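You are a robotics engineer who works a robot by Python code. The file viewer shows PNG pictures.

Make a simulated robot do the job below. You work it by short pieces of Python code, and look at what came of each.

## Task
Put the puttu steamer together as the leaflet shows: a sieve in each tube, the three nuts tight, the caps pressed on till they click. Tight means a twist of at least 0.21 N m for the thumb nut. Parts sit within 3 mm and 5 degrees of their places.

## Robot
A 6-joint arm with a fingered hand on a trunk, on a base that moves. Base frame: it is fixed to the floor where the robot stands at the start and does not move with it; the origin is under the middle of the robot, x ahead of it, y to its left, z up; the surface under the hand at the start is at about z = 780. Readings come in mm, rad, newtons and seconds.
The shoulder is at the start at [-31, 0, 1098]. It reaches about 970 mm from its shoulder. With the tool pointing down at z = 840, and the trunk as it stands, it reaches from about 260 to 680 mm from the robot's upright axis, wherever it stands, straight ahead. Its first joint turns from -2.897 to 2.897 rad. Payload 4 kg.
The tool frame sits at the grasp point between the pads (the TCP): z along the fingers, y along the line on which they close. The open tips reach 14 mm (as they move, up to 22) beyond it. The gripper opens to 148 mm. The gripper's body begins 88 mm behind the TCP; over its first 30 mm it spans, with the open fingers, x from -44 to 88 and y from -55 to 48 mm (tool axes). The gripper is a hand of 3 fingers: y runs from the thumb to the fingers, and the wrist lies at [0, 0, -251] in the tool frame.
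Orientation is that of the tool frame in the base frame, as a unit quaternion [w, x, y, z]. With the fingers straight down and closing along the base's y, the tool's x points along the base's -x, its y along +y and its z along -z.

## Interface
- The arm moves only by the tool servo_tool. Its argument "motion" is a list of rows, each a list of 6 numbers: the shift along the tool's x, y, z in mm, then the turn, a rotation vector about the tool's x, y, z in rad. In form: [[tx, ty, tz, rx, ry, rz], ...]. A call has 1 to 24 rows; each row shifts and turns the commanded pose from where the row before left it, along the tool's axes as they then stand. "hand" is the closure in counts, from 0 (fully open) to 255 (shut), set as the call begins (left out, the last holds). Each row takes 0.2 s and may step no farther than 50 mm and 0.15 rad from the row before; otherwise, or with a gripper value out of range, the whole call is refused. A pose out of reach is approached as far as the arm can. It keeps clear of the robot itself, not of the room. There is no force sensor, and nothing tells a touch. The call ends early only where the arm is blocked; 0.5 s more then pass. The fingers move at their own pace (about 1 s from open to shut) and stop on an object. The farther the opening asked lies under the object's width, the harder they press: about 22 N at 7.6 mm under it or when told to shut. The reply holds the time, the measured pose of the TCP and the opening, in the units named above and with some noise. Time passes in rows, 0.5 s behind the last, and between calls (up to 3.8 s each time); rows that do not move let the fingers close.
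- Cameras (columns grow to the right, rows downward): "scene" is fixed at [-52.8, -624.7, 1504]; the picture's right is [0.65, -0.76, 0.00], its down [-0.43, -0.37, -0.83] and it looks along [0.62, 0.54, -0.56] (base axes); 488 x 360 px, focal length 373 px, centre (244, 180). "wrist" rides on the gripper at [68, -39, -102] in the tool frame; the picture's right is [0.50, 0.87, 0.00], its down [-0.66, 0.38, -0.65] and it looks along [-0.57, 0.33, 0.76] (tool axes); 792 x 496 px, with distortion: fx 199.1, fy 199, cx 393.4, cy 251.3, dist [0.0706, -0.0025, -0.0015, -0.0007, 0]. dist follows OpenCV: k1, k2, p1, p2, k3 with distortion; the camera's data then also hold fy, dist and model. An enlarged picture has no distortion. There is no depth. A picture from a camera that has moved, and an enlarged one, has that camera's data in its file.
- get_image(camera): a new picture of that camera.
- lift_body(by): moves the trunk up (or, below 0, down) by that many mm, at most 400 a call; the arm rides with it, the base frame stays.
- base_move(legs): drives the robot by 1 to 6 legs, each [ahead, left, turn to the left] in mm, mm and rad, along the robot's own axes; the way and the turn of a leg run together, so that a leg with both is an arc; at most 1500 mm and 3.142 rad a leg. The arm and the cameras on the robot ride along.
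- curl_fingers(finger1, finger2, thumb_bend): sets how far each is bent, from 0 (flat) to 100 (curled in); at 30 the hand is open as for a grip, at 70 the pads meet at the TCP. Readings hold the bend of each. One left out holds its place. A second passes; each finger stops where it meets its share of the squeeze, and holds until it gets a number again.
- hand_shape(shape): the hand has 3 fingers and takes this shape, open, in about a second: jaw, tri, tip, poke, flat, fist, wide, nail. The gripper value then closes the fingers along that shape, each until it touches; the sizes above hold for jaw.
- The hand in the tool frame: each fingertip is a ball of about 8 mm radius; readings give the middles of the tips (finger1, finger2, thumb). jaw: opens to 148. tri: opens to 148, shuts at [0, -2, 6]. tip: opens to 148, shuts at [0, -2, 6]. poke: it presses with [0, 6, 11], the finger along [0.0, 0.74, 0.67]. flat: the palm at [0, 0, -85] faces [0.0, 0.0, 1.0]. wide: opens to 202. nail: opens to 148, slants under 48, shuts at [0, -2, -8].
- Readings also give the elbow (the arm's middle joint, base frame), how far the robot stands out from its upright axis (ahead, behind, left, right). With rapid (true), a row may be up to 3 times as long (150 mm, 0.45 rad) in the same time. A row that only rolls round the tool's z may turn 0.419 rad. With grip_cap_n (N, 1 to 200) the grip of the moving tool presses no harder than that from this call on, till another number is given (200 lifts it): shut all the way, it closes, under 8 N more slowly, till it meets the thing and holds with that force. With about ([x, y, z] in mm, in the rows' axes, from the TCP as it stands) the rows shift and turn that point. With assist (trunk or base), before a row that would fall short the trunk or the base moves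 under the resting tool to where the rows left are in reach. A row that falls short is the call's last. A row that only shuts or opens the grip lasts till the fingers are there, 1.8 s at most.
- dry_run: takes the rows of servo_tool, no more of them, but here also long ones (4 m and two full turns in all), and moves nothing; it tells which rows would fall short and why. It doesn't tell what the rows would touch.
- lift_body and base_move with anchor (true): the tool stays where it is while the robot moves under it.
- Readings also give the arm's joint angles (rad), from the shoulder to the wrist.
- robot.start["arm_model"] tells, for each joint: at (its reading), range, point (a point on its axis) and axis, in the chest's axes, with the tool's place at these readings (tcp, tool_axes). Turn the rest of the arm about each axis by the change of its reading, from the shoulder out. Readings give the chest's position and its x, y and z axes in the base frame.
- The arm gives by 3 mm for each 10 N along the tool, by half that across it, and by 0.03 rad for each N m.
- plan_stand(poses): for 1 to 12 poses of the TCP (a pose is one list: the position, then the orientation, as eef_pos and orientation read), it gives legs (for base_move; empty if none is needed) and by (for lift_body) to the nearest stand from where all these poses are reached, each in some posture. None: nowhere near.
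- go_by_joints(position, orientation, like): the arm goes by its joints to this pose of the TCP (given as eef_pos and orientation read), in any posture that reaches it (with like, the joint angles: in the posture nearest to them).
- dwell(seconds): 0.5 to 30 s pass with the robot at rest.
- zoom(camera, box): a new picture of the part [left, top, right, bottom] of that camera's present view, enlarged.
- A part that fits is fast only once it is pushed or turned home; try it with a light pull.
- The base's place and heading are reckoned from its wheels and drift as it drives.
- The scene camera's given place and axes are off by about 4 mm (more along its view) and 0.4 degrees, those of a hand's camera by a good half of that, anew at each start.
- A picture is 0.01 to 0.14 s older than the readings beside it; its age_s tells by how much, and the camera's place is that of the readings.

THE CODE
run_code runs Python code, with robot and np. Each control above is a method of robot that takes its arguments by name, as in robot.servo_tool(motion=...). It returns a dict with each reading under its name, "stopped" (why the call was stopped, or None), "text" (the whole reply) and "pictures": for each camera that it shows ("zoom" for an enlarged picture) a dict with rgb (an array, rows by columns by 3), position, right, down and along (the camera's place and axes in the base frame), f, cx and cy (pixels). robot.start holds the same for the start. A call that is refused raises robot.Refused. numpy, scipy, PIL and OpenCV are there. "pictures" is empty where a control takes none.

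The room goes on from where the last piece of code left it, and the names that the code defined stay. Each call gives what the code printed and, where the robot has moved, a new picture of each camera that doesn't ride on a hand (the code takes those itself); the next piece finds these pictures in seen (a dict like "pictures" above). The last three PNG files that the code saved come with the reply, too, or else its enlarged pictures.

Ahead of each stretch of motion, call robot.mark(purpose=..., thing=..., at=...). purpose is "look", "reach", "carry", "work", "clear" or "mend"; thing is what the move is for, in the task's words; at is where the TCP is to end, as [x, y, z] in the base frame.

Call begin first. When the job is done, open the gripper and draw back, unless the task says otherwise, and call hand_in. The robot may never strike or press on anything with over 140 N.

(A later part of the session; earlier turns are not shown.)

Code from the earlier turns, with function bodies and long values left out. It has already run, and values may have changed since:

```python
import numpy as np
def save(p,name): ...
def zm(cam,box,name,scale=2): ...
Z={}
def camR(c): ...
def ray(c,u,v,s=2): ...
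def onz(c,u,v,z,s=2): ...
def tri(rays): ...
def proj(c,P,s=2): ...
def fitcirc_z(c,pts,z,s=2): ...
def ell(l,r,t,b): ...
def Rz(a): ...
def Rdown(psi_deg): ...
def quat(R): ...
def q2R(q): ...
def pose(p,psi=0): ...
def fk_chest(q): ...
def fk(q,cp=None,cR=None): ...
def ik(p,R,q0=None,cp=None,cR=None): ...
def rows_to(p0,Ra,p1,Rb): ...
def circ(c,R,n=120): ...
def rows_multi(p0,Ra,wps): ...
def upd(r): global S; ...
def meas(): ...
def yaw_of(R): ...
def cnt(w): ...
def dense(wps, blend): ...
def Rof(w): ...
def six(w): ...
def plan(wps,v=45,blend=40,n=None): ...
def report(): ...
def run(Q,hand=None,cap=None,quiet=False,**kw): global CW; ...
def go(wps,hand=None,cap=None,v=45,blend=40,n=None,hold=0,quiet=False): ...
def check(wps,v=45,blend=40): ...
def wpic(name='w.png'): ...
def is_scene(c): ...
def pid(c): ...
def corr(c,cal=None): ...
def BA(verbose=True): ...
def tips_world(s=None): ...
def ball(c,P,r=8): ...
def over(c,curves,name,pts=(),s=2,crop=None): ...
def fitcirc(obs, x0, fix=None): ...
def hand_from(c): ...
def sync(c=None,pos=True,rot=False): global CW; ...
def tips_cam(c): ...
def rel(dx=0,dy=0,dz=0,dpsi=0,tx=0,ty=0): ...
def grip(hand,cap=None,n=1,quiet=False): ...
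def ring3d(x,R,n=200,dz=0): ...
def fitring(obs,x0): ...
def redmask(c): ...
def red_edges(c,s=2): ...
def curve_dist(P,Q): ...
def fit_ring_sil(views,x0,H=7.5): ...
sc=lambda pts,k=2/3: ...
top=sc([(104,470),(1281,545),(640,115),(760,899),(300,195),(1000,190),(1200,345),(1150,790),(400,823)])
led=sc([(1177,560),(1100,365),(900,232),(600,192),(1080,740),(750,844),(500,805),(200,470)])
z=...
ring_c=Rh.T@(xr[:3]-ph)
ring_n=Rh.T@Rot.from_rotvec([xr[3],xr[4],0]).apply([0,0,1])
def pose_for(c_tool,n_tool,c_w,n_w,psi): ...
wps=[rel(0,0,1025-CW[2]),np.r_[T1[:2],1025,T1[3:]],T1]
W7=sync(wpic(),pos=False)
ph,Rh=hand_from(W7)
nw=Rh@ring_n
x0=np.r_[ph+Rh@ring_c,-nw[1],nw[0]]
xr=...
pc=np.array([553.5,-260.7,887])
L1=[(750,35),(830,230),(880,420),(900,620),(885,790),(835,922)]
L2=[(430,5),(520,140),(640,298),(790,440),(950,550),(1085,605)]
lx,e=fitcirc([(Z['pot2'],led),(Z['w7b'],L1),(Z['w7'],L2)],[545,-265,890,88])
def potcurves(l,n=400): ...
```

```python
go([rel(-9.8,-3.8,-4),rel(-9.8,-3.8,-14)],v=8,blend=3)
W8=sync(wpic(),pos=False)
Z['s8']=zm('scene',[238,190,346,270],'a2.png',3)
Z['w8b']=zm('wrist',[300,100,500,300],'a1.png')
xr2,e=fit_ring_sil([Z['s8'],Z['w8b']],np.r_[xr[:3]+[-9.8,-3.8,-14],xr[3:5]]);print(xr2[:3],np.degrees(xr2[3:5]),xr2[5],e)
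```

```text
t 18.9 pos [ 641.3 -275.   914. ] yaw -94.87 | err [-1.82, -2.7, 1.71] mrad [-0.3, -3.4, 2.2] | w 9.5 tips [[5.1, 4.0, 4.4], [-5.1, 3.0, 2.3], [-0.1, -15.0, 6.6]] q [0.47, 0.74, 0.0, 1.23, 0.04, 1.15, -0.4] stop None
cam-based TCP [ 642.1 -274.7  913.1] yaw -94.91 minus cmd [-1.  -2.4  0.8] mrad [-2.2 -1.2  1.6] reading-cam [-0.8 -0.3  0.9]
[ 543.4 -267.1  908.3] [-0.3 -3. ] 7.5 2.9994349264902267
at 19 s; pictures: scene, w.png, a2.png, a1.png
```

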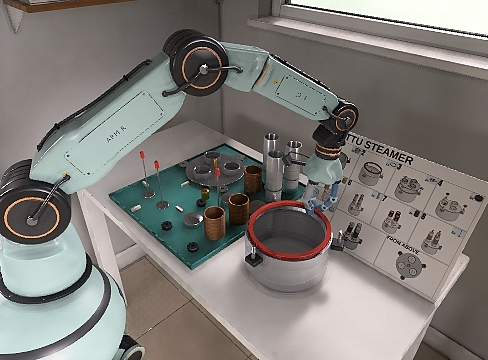

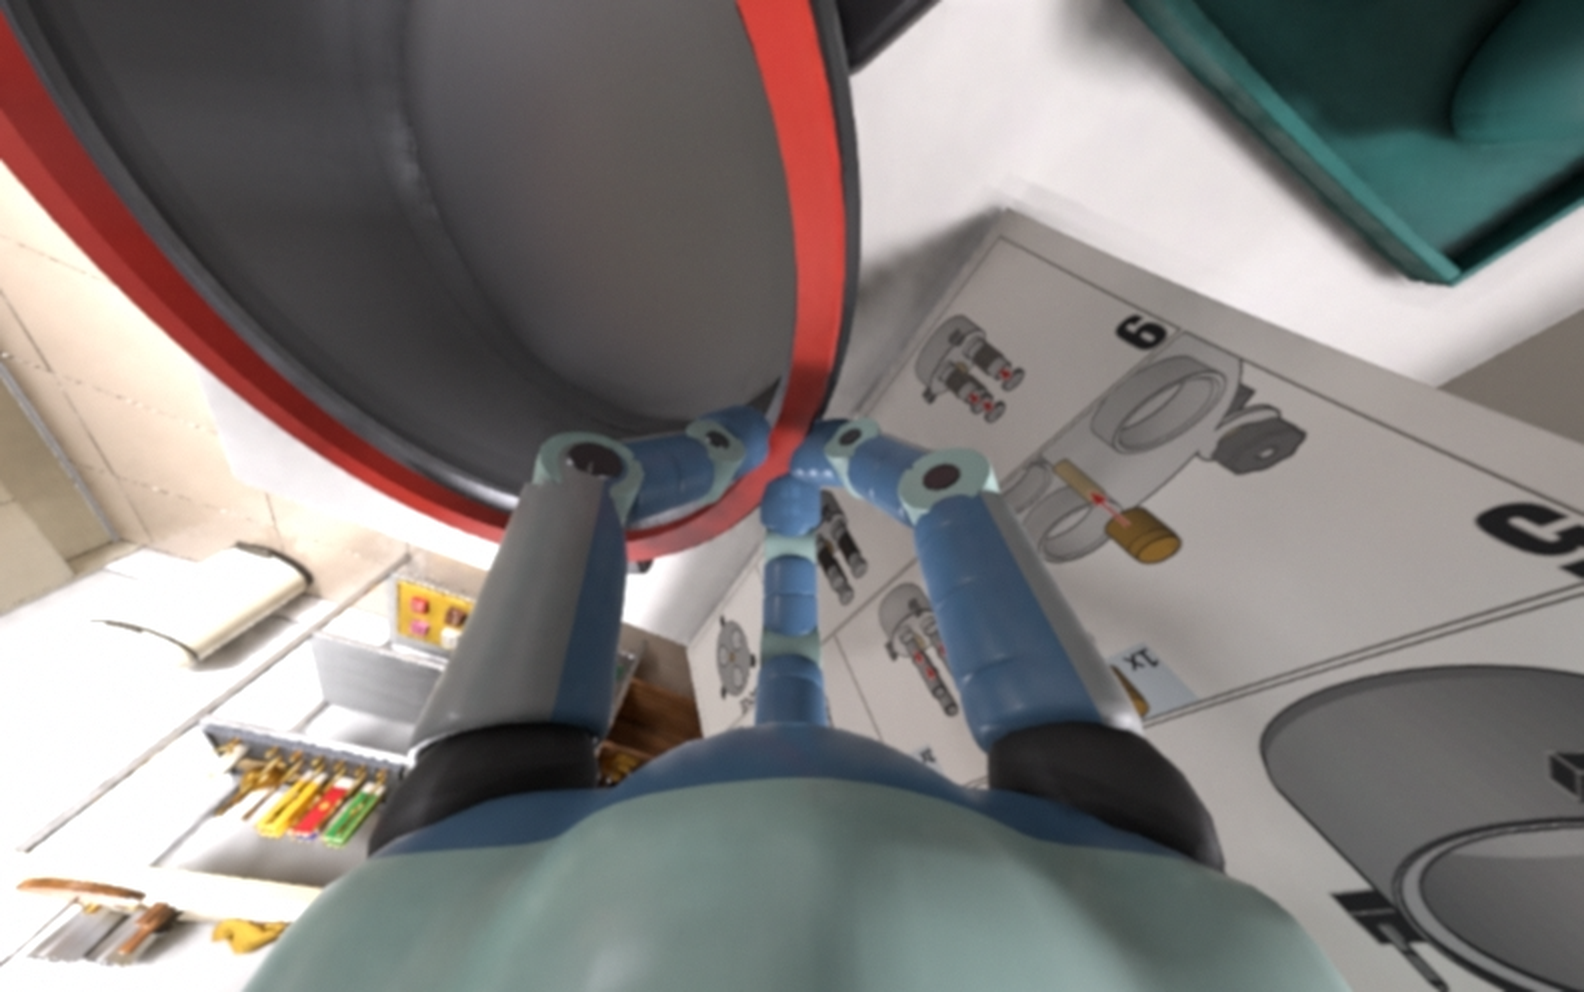

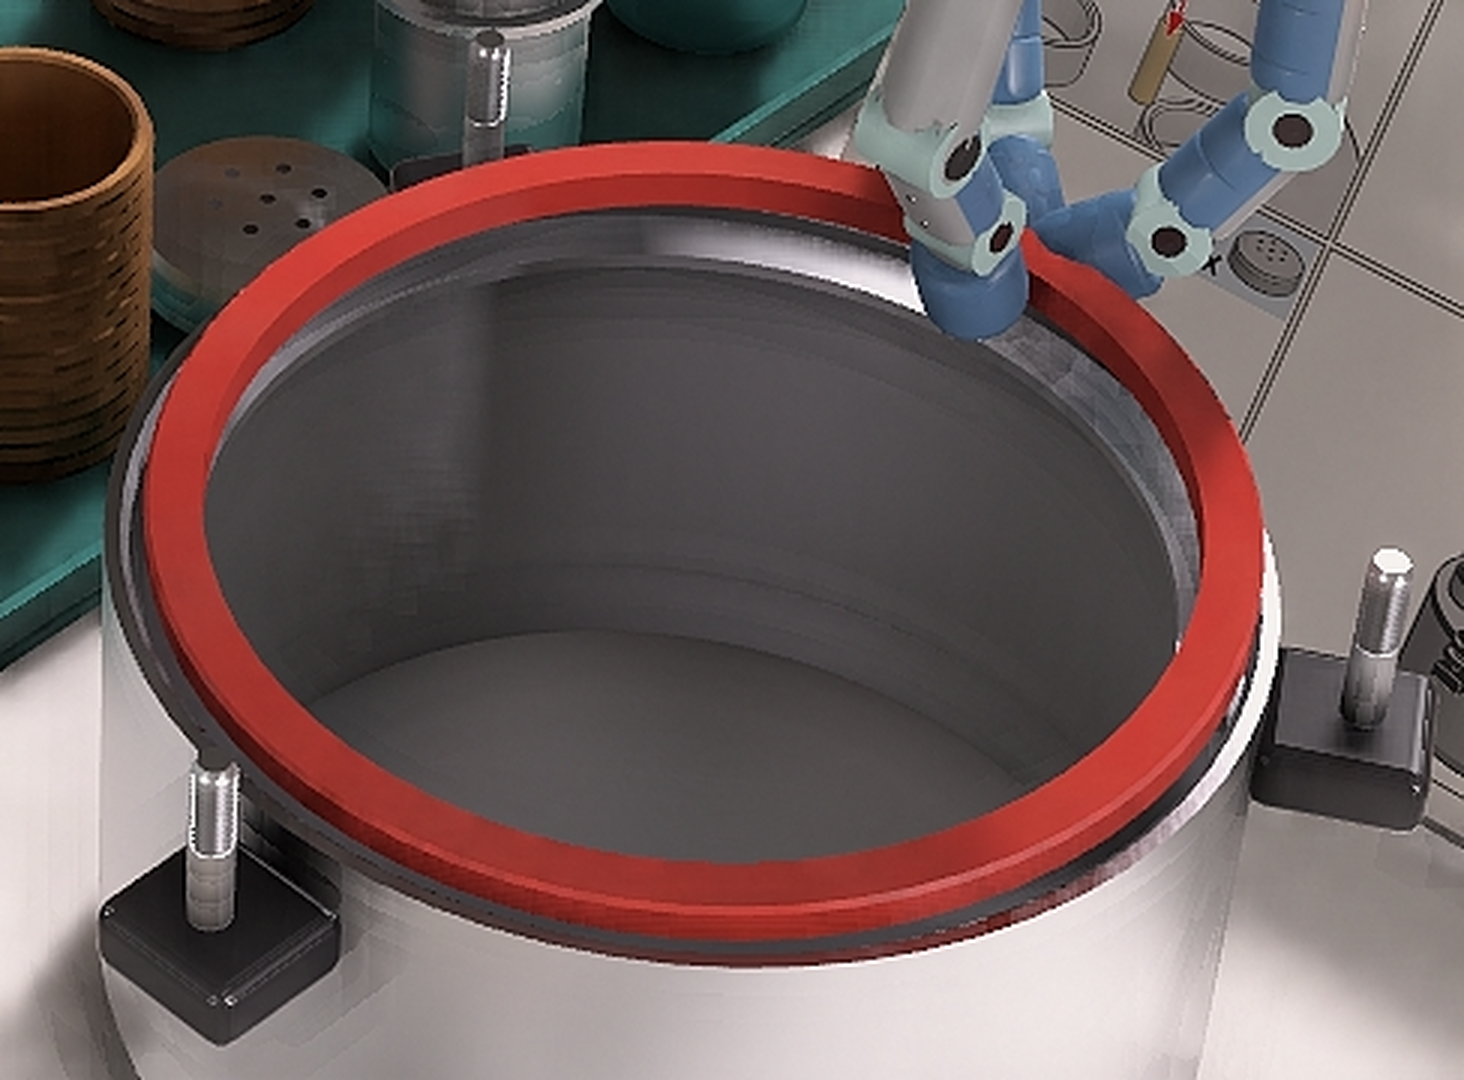

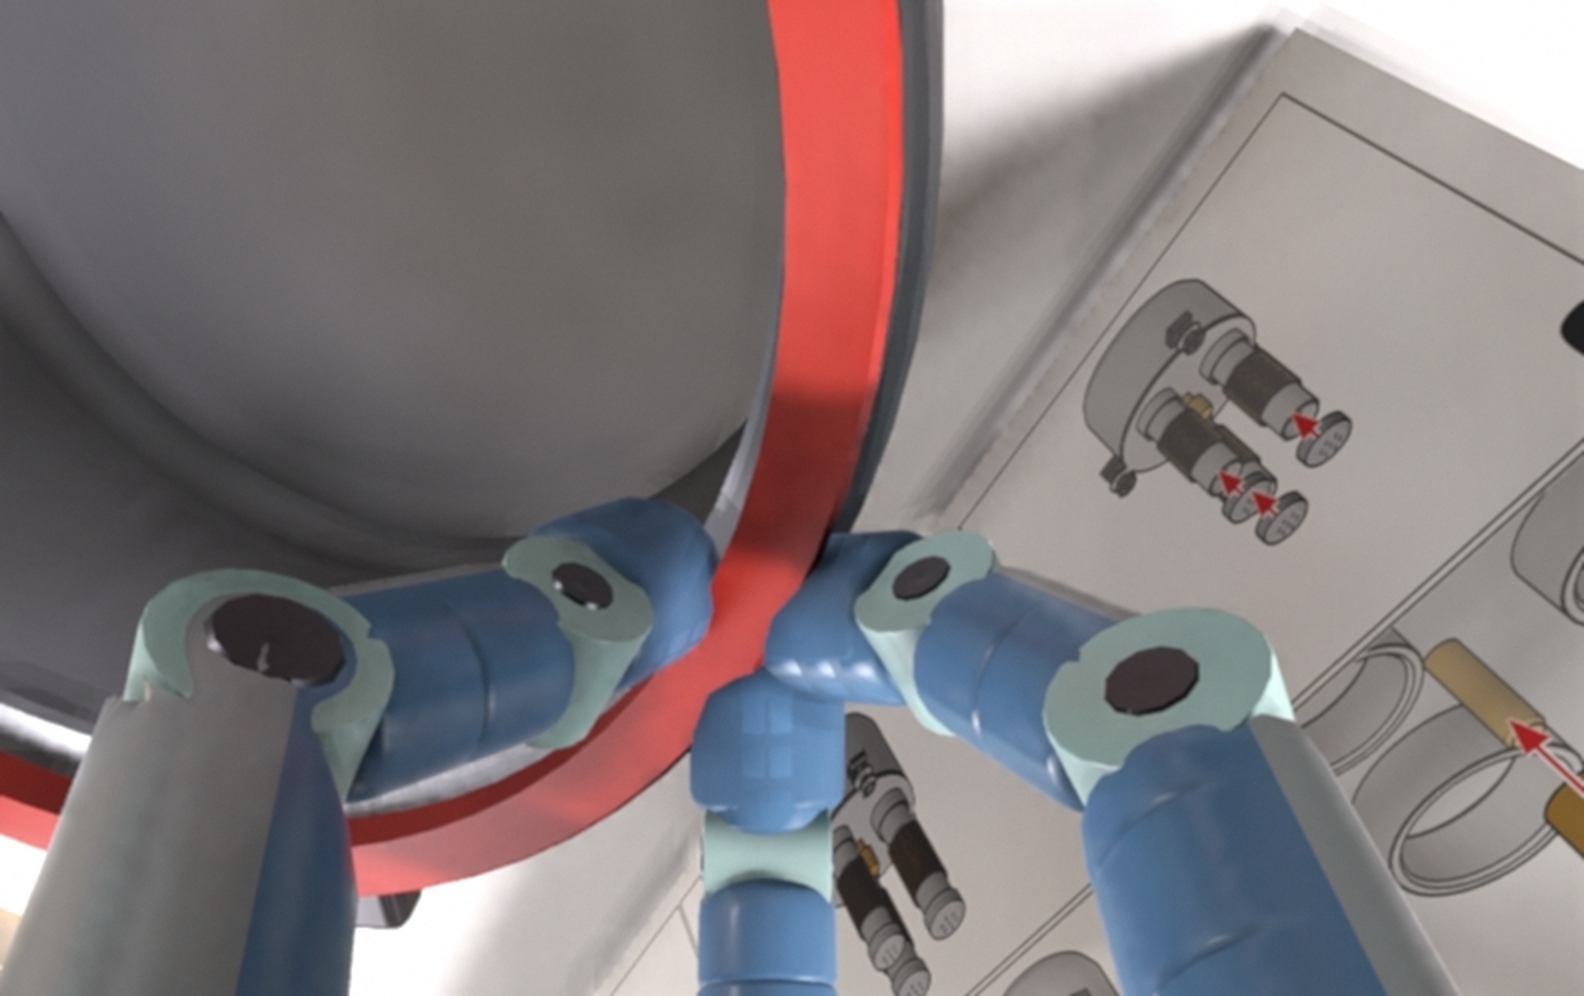

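```python
xr2,e=fit_ring_sil([Z['s8']],np.r_[543,-267.6,909,xr[3:5]]);print(xr2[:3],np.degrees(xr2[3:5]),xr2[5],e)
over(Z['s8'],[ring3d(xr2,R,300,dz) for R in (99.3,89.1) for dz in (0,-8)],'a1.png',s=3)
print(fitcirc([(Z['w8b'],[(941,20),(940,200),(915,350),(880,460)])],[543,-267,897.3,105],fix={2:897.3,3:105.2,0:543.4}))
rr=[ray(corr(Z['w8b']),u,v) for u,v in [(901,20),(903,200),(880,380),(850,500)]]
for (o,d),(u,v) in zip(rr,[(941,20),(940,200),(912,365),(870,485)]):
    P=o+d*(905.5-o[2])/d[2];Q=onz(corr(Z['w8b']),u,v,897.3);print(np.linalg.norm(P[:2]-lx[:2]),np.linalg.norm(Q[:2]-lx[:2]),np.degrees(np.arctan2(*(P[:2]-lx[:2])[::-1])))
```

```text
[ 544.2 -267.   907.9] [-0.3 -3.1] 8.522542161321823 1.2447296265139012
(array([ 543.4, -272.4,  897.3,  105.2]), array([ 0.7,  0.3, -0.6, -1.6]))
98.97984050470389 102.85355942630108 34.93142448226359
99.0043454969807 103.08900503679652 26.40354708263643
99.21332253115135 102.9824666422806 16.110671893488284
99.98077722500399 102.637311200179 7.844041387749945
at 19 s; pictures: a1.png
```

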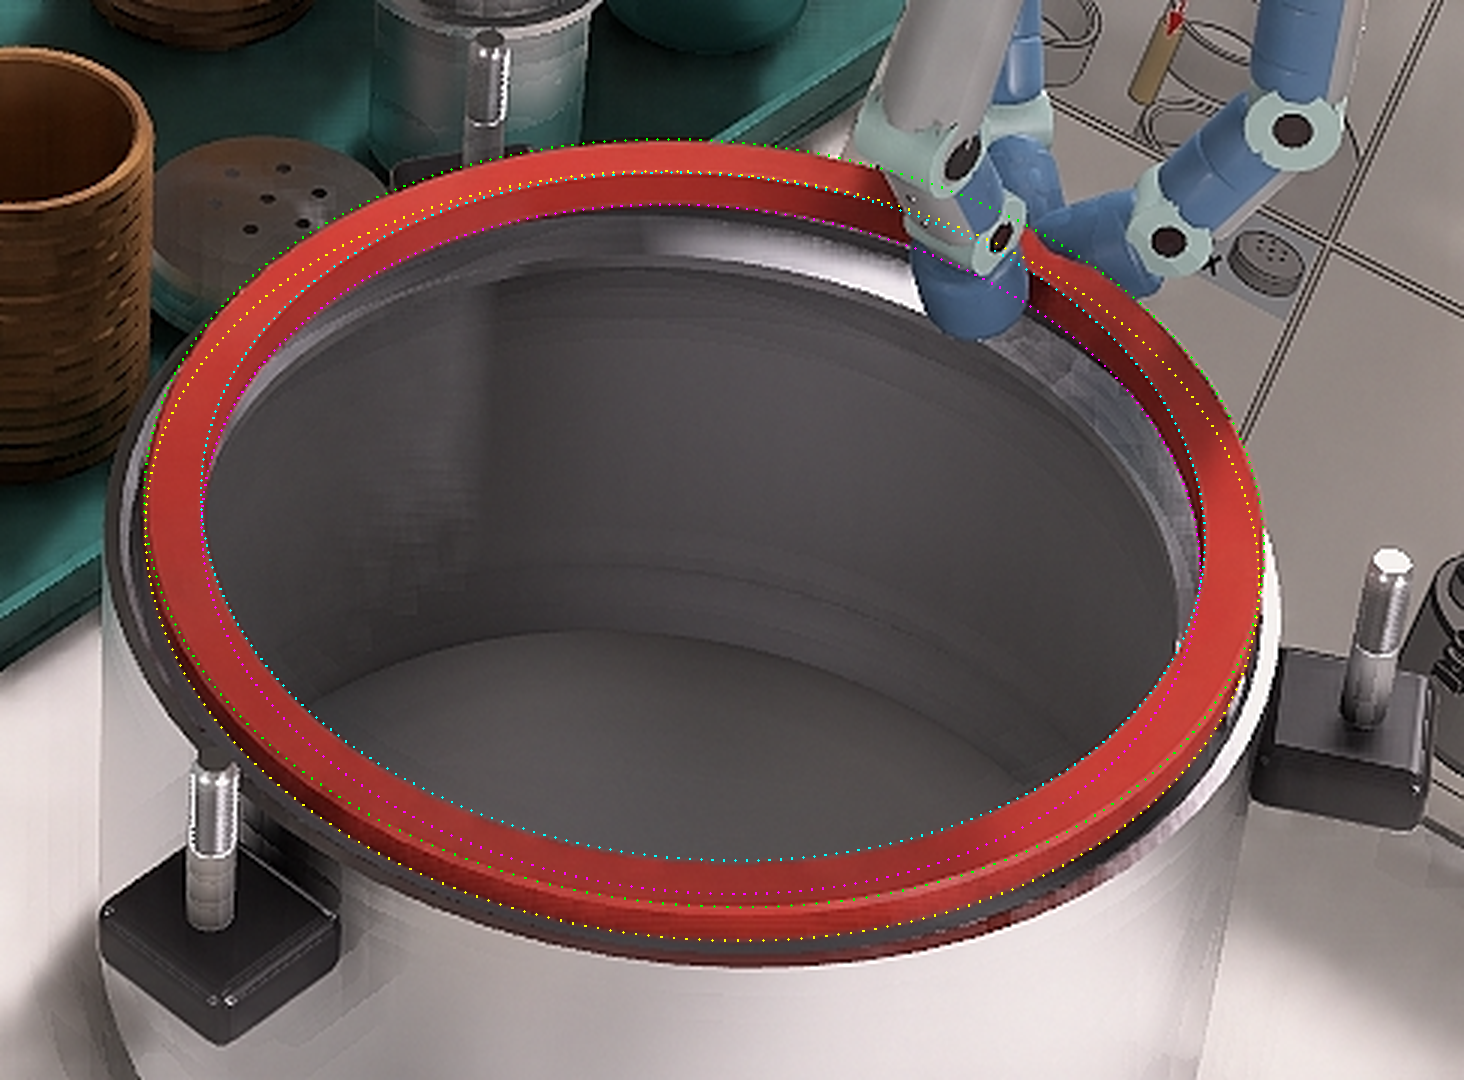

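```python
go([rel(-1.0,-0.4,-4.0)],n=2)
robot.mark(purpose='clear',thing='gasket ring',at=[641,-275,990])
grip(cnt(34))
Z['s9']=zm('scene',[238,190,346,270],'a2.png',3)
W9=sync(wpic(),pos=False)
```

```text
t 19.6 pos [ 642.2 -273.6  911.5] yaw -95.04 | err [0.08, -0.9, 3.21] mrad [-2.0, -4.7, -0.6] | w 9.4 tips [[4.3, 4.3, 3.9], [-5.7, 3.3, 3.1], [-0.1, -15.0, 6.6]] q [0.47, 0.74, 0.0, 1.24, 0.04, 1.14, -0.4] stop None
t 20.9 pos [ 641.1 -273.9  908.2] yaw -94.87 | err [-1.02, -1.2, -0.09] mrad [-3.0, -0.4, 2.4] | w 37.3 tips [[24.0, 12.8, 6.0], [-26.0, 14.7, 7.7], [0.7, -25.1, 6.5]] q [0.47, 0.75, 0.0, 1.24, 0.04, 1.14, -0.4] stop None
cam-based TCP [ 641.1 -273.6  907.4] yaw -95.03 minus cmd [-1.1 -0.9 -0.9] mrad [-1.3 -1.1 -0.4] reading-cam [ 0.  -0.3  0.8]
at 21 s; pictures: scene, a2.png, w.png
```

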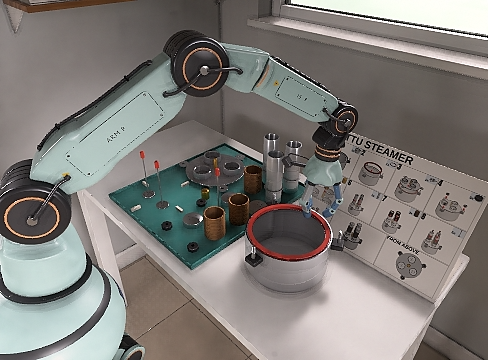

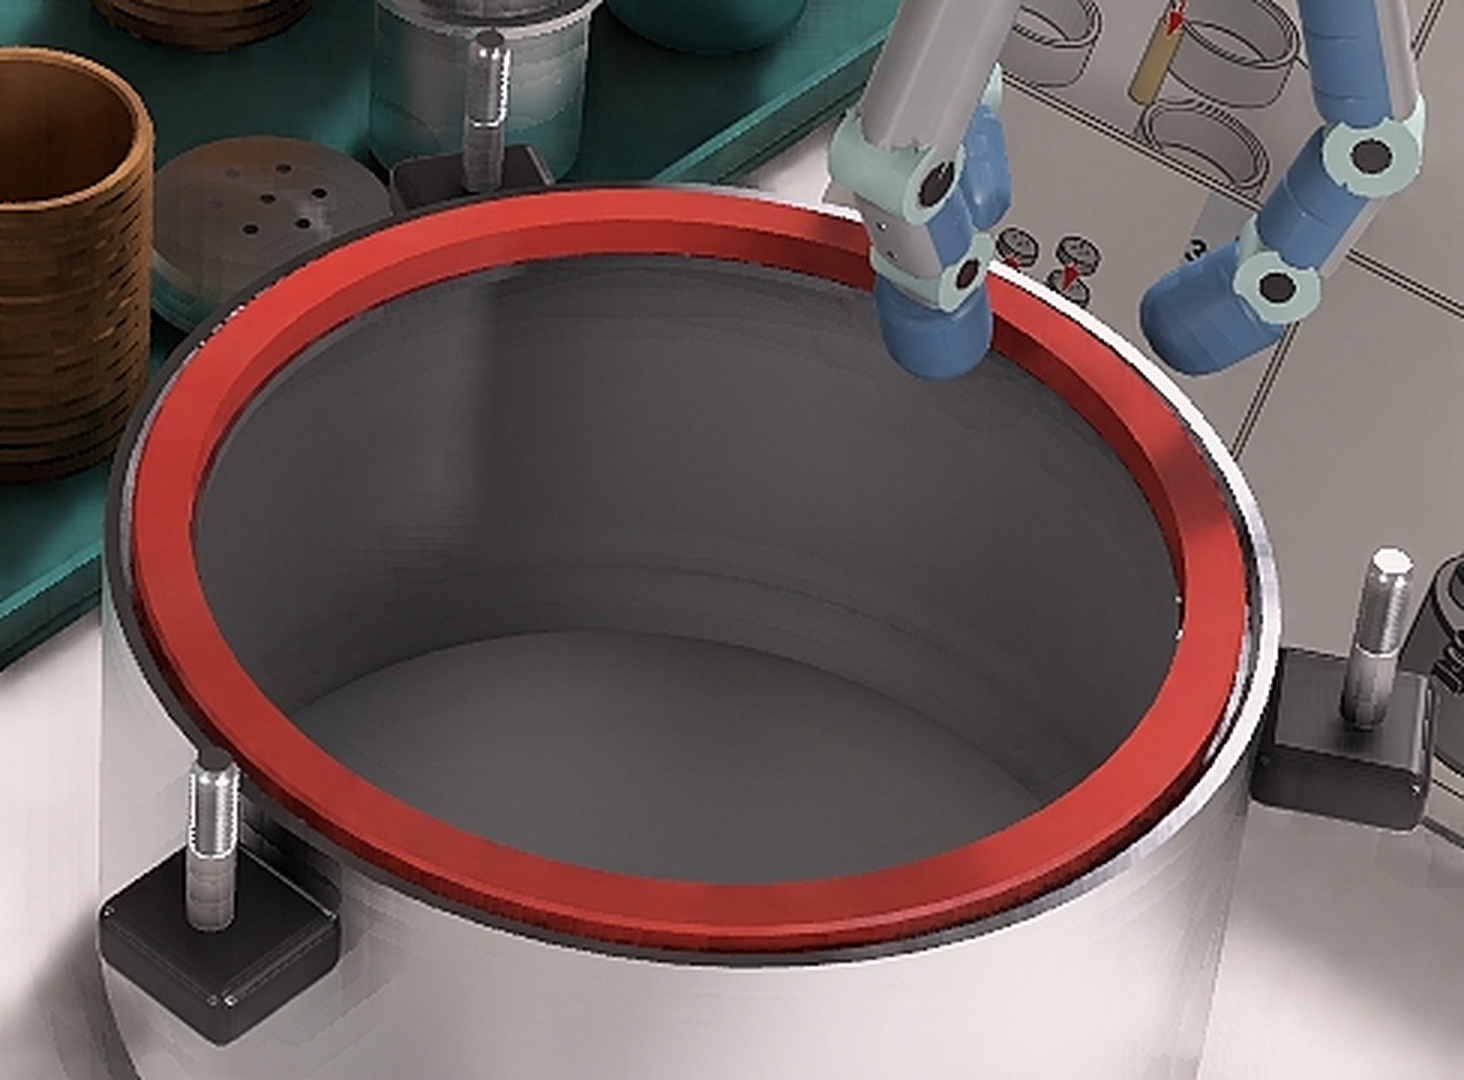

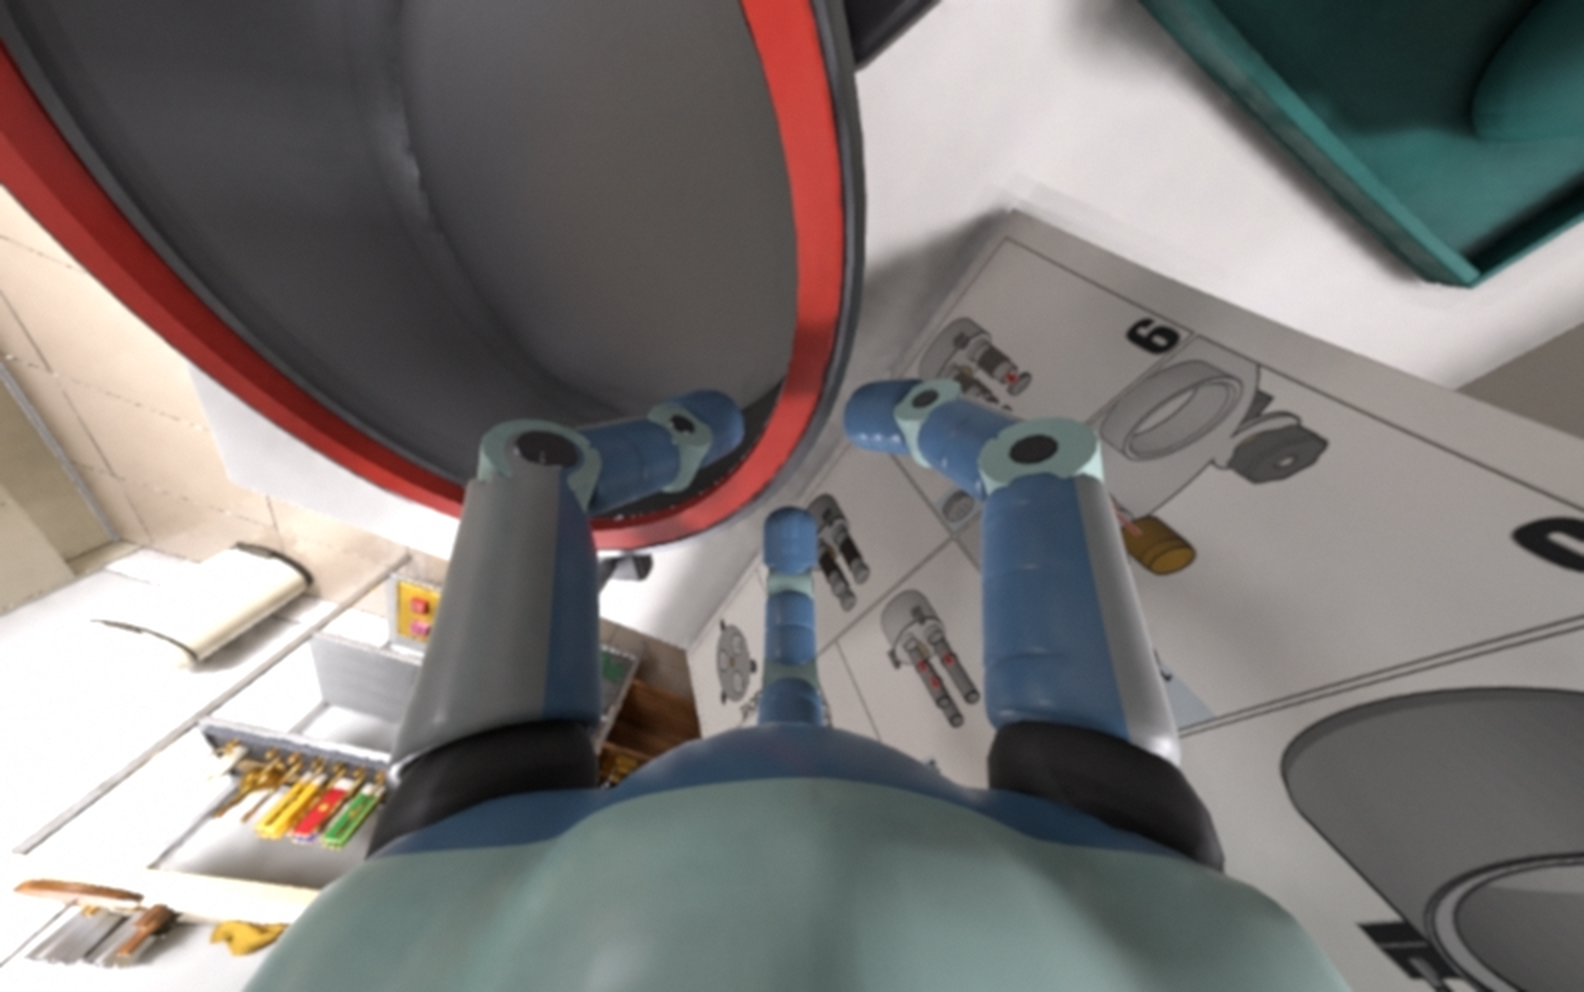

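```python
Z['W9']=W9
go([rel(0,0,25)],v=20,quiet=True)
robot.mark(purpose='reach',thing='lid',at=[735,175,820])
go([[641,-265,1000,-95,0,2],[655,-150,1030,-94.5,0,0]],hand=cnt(98),blend=40)
W10=sync(wpic(),pos=False);Z['W10']=W10
```

```text
t 23.4 pos [ 654.5 -150.5 1030.8] yaw -94.46 | err [-0.5, -0.5, 0.8] mrad [-1.4, 1.5, 0.7] | w 97.4 tips [[49.5, 27.0, 6.1], [-48.7, 28.4, 6.1], [-0.3, -57.5, 5.7]] q [0.29, 0.43, 0.0, 1.43, 0.05, 1.14, -0.23] stop None
cam-based TCP [ 653.5 -149.4 1029.9] yaw -94.50 minus cmd [-1.5  0.6 -0.1] mrad [0.5 2.8 0.1] reading-cam [ 1.  -1.1  0.9]
at 23 s; pictures: scene, w.png
```

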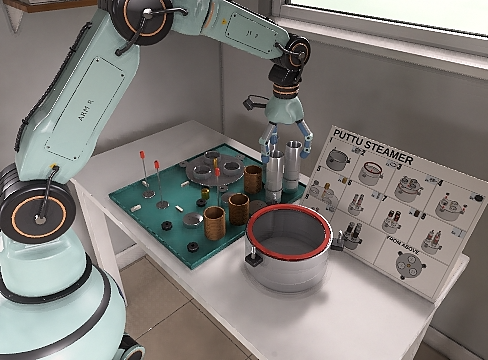

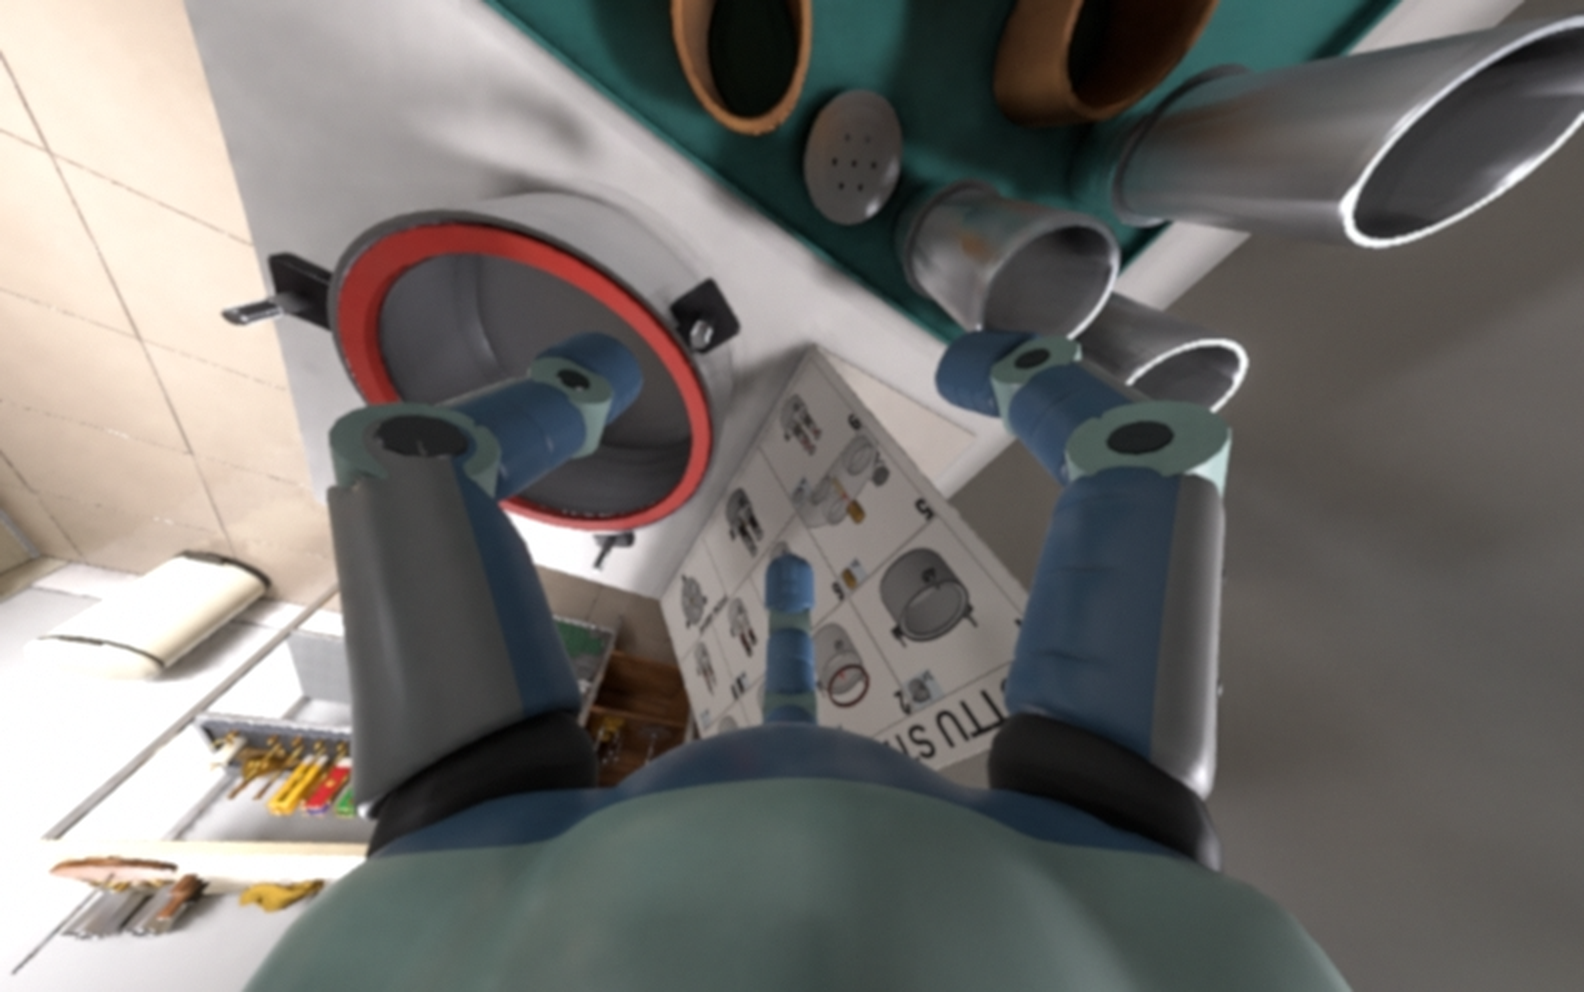

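```python
def zms(cam,boxes,names,out,tile=(792,498)):
    # several enlarged pictures; returns dicts, saves each at scale 2
    for b,n,o in zip(boxes,names,out): Z[n]=zm(cam,b,o)
zms('wrist',[[95,105,215,190],[300,30,480,200],[270,220,400,302]],['w10a','w10b','w10c'],['a1.png','a2.png','a3.png'])
```

```text
at 23 s; pictures: a1.png, a2.png, a3.png
```

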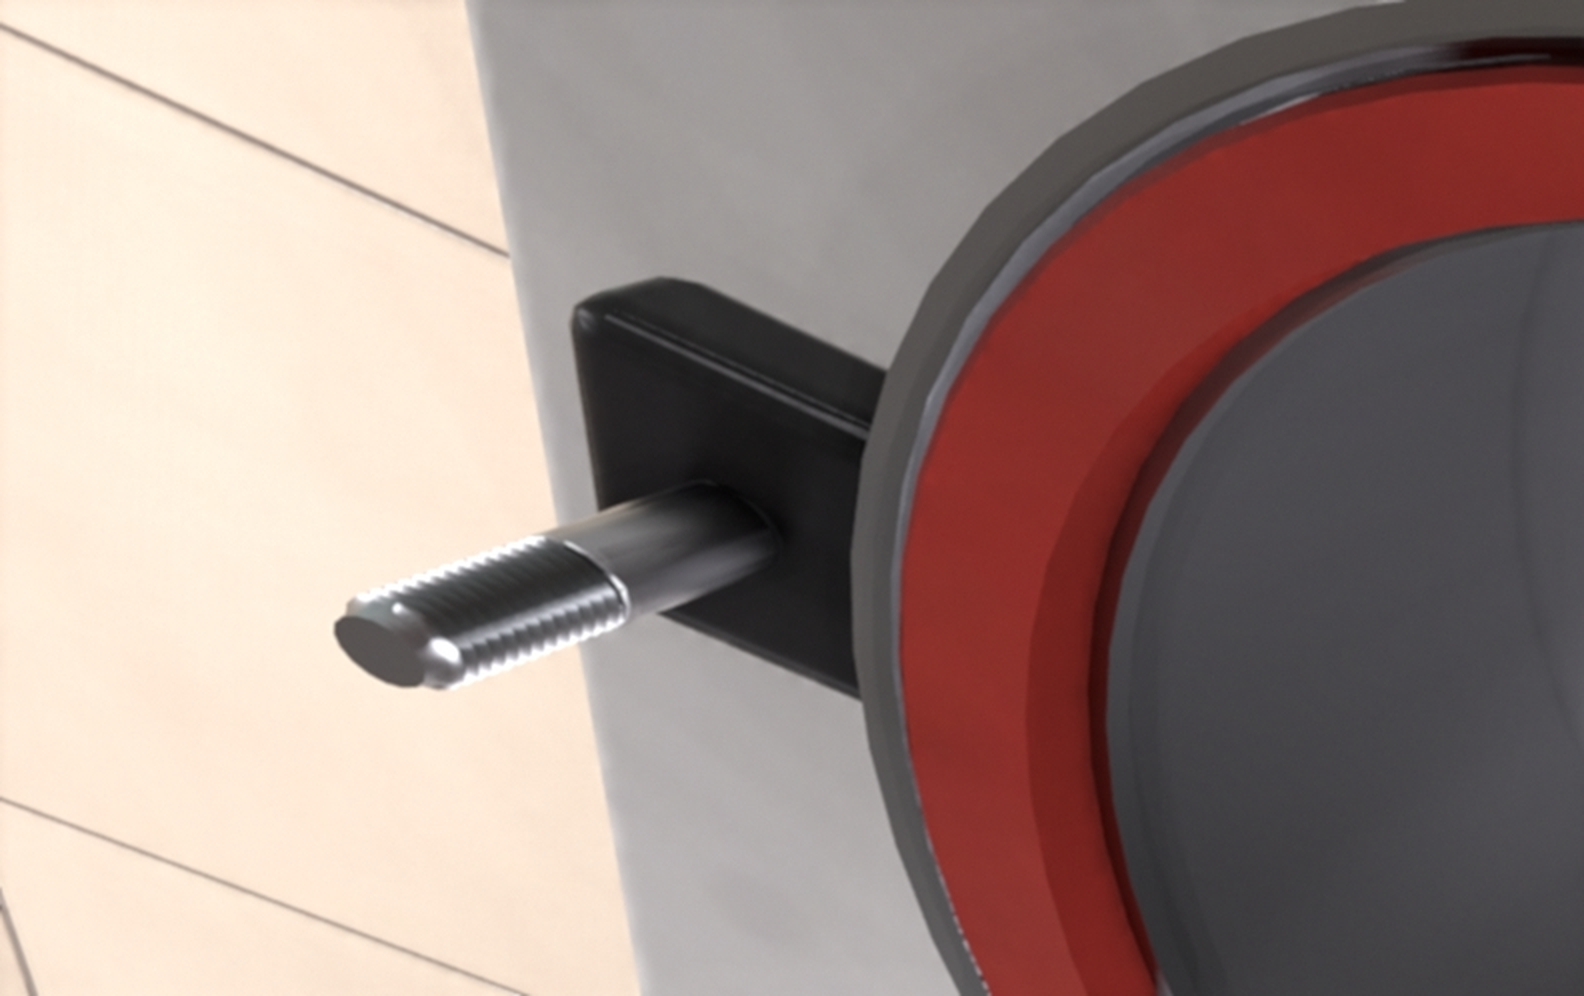

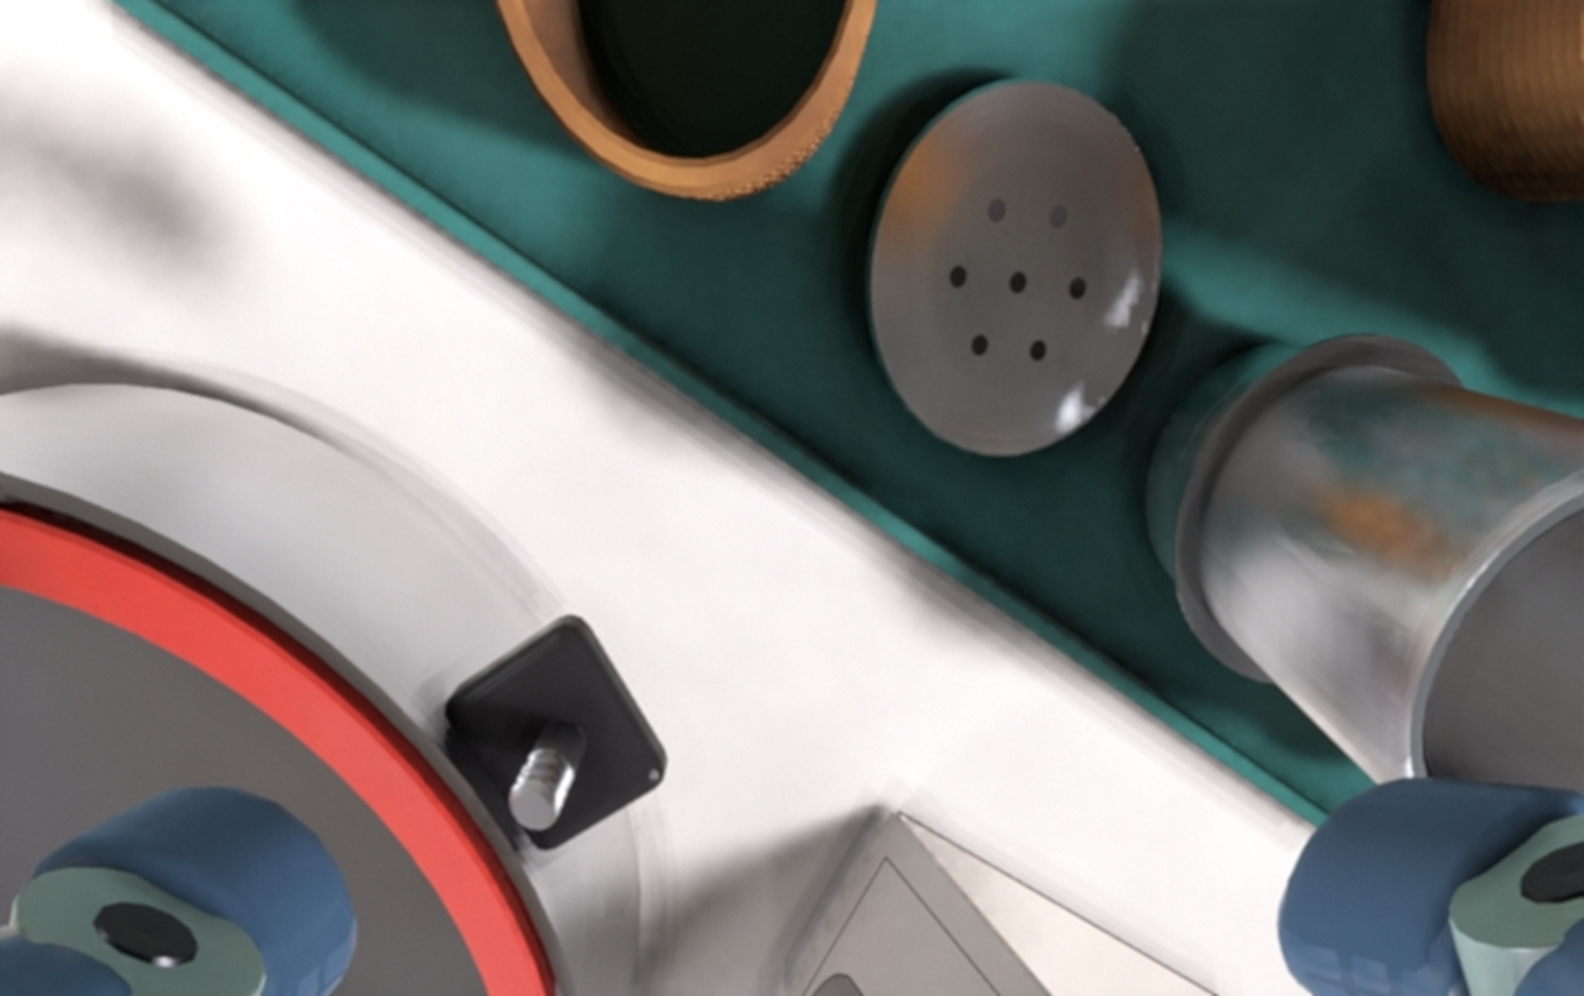

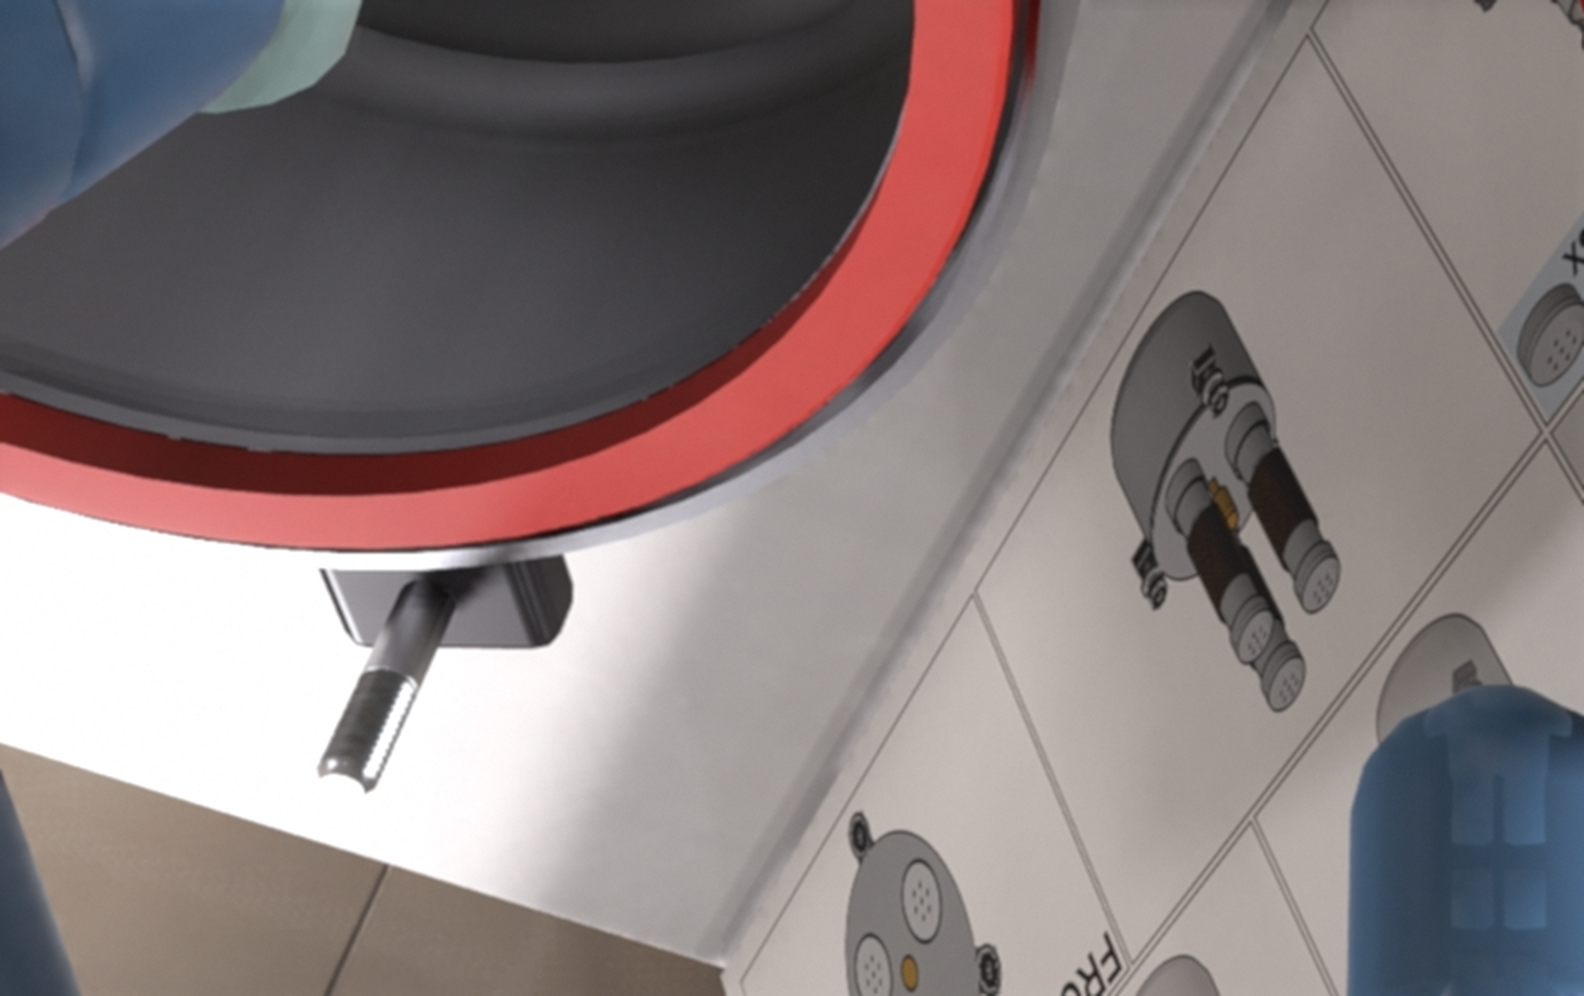

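```python
Z['s10a']=zm('scene',[240,195,321,275],'a1.png')
Z['s10b']=zm('scene',[305,195,386,255],'a2.png')
Z['w10d']=zm('wrist',[440,0,792,230],'a3.png')
```

```text
at 23 s; pictures: a1.png, a2.png, a3.png
```

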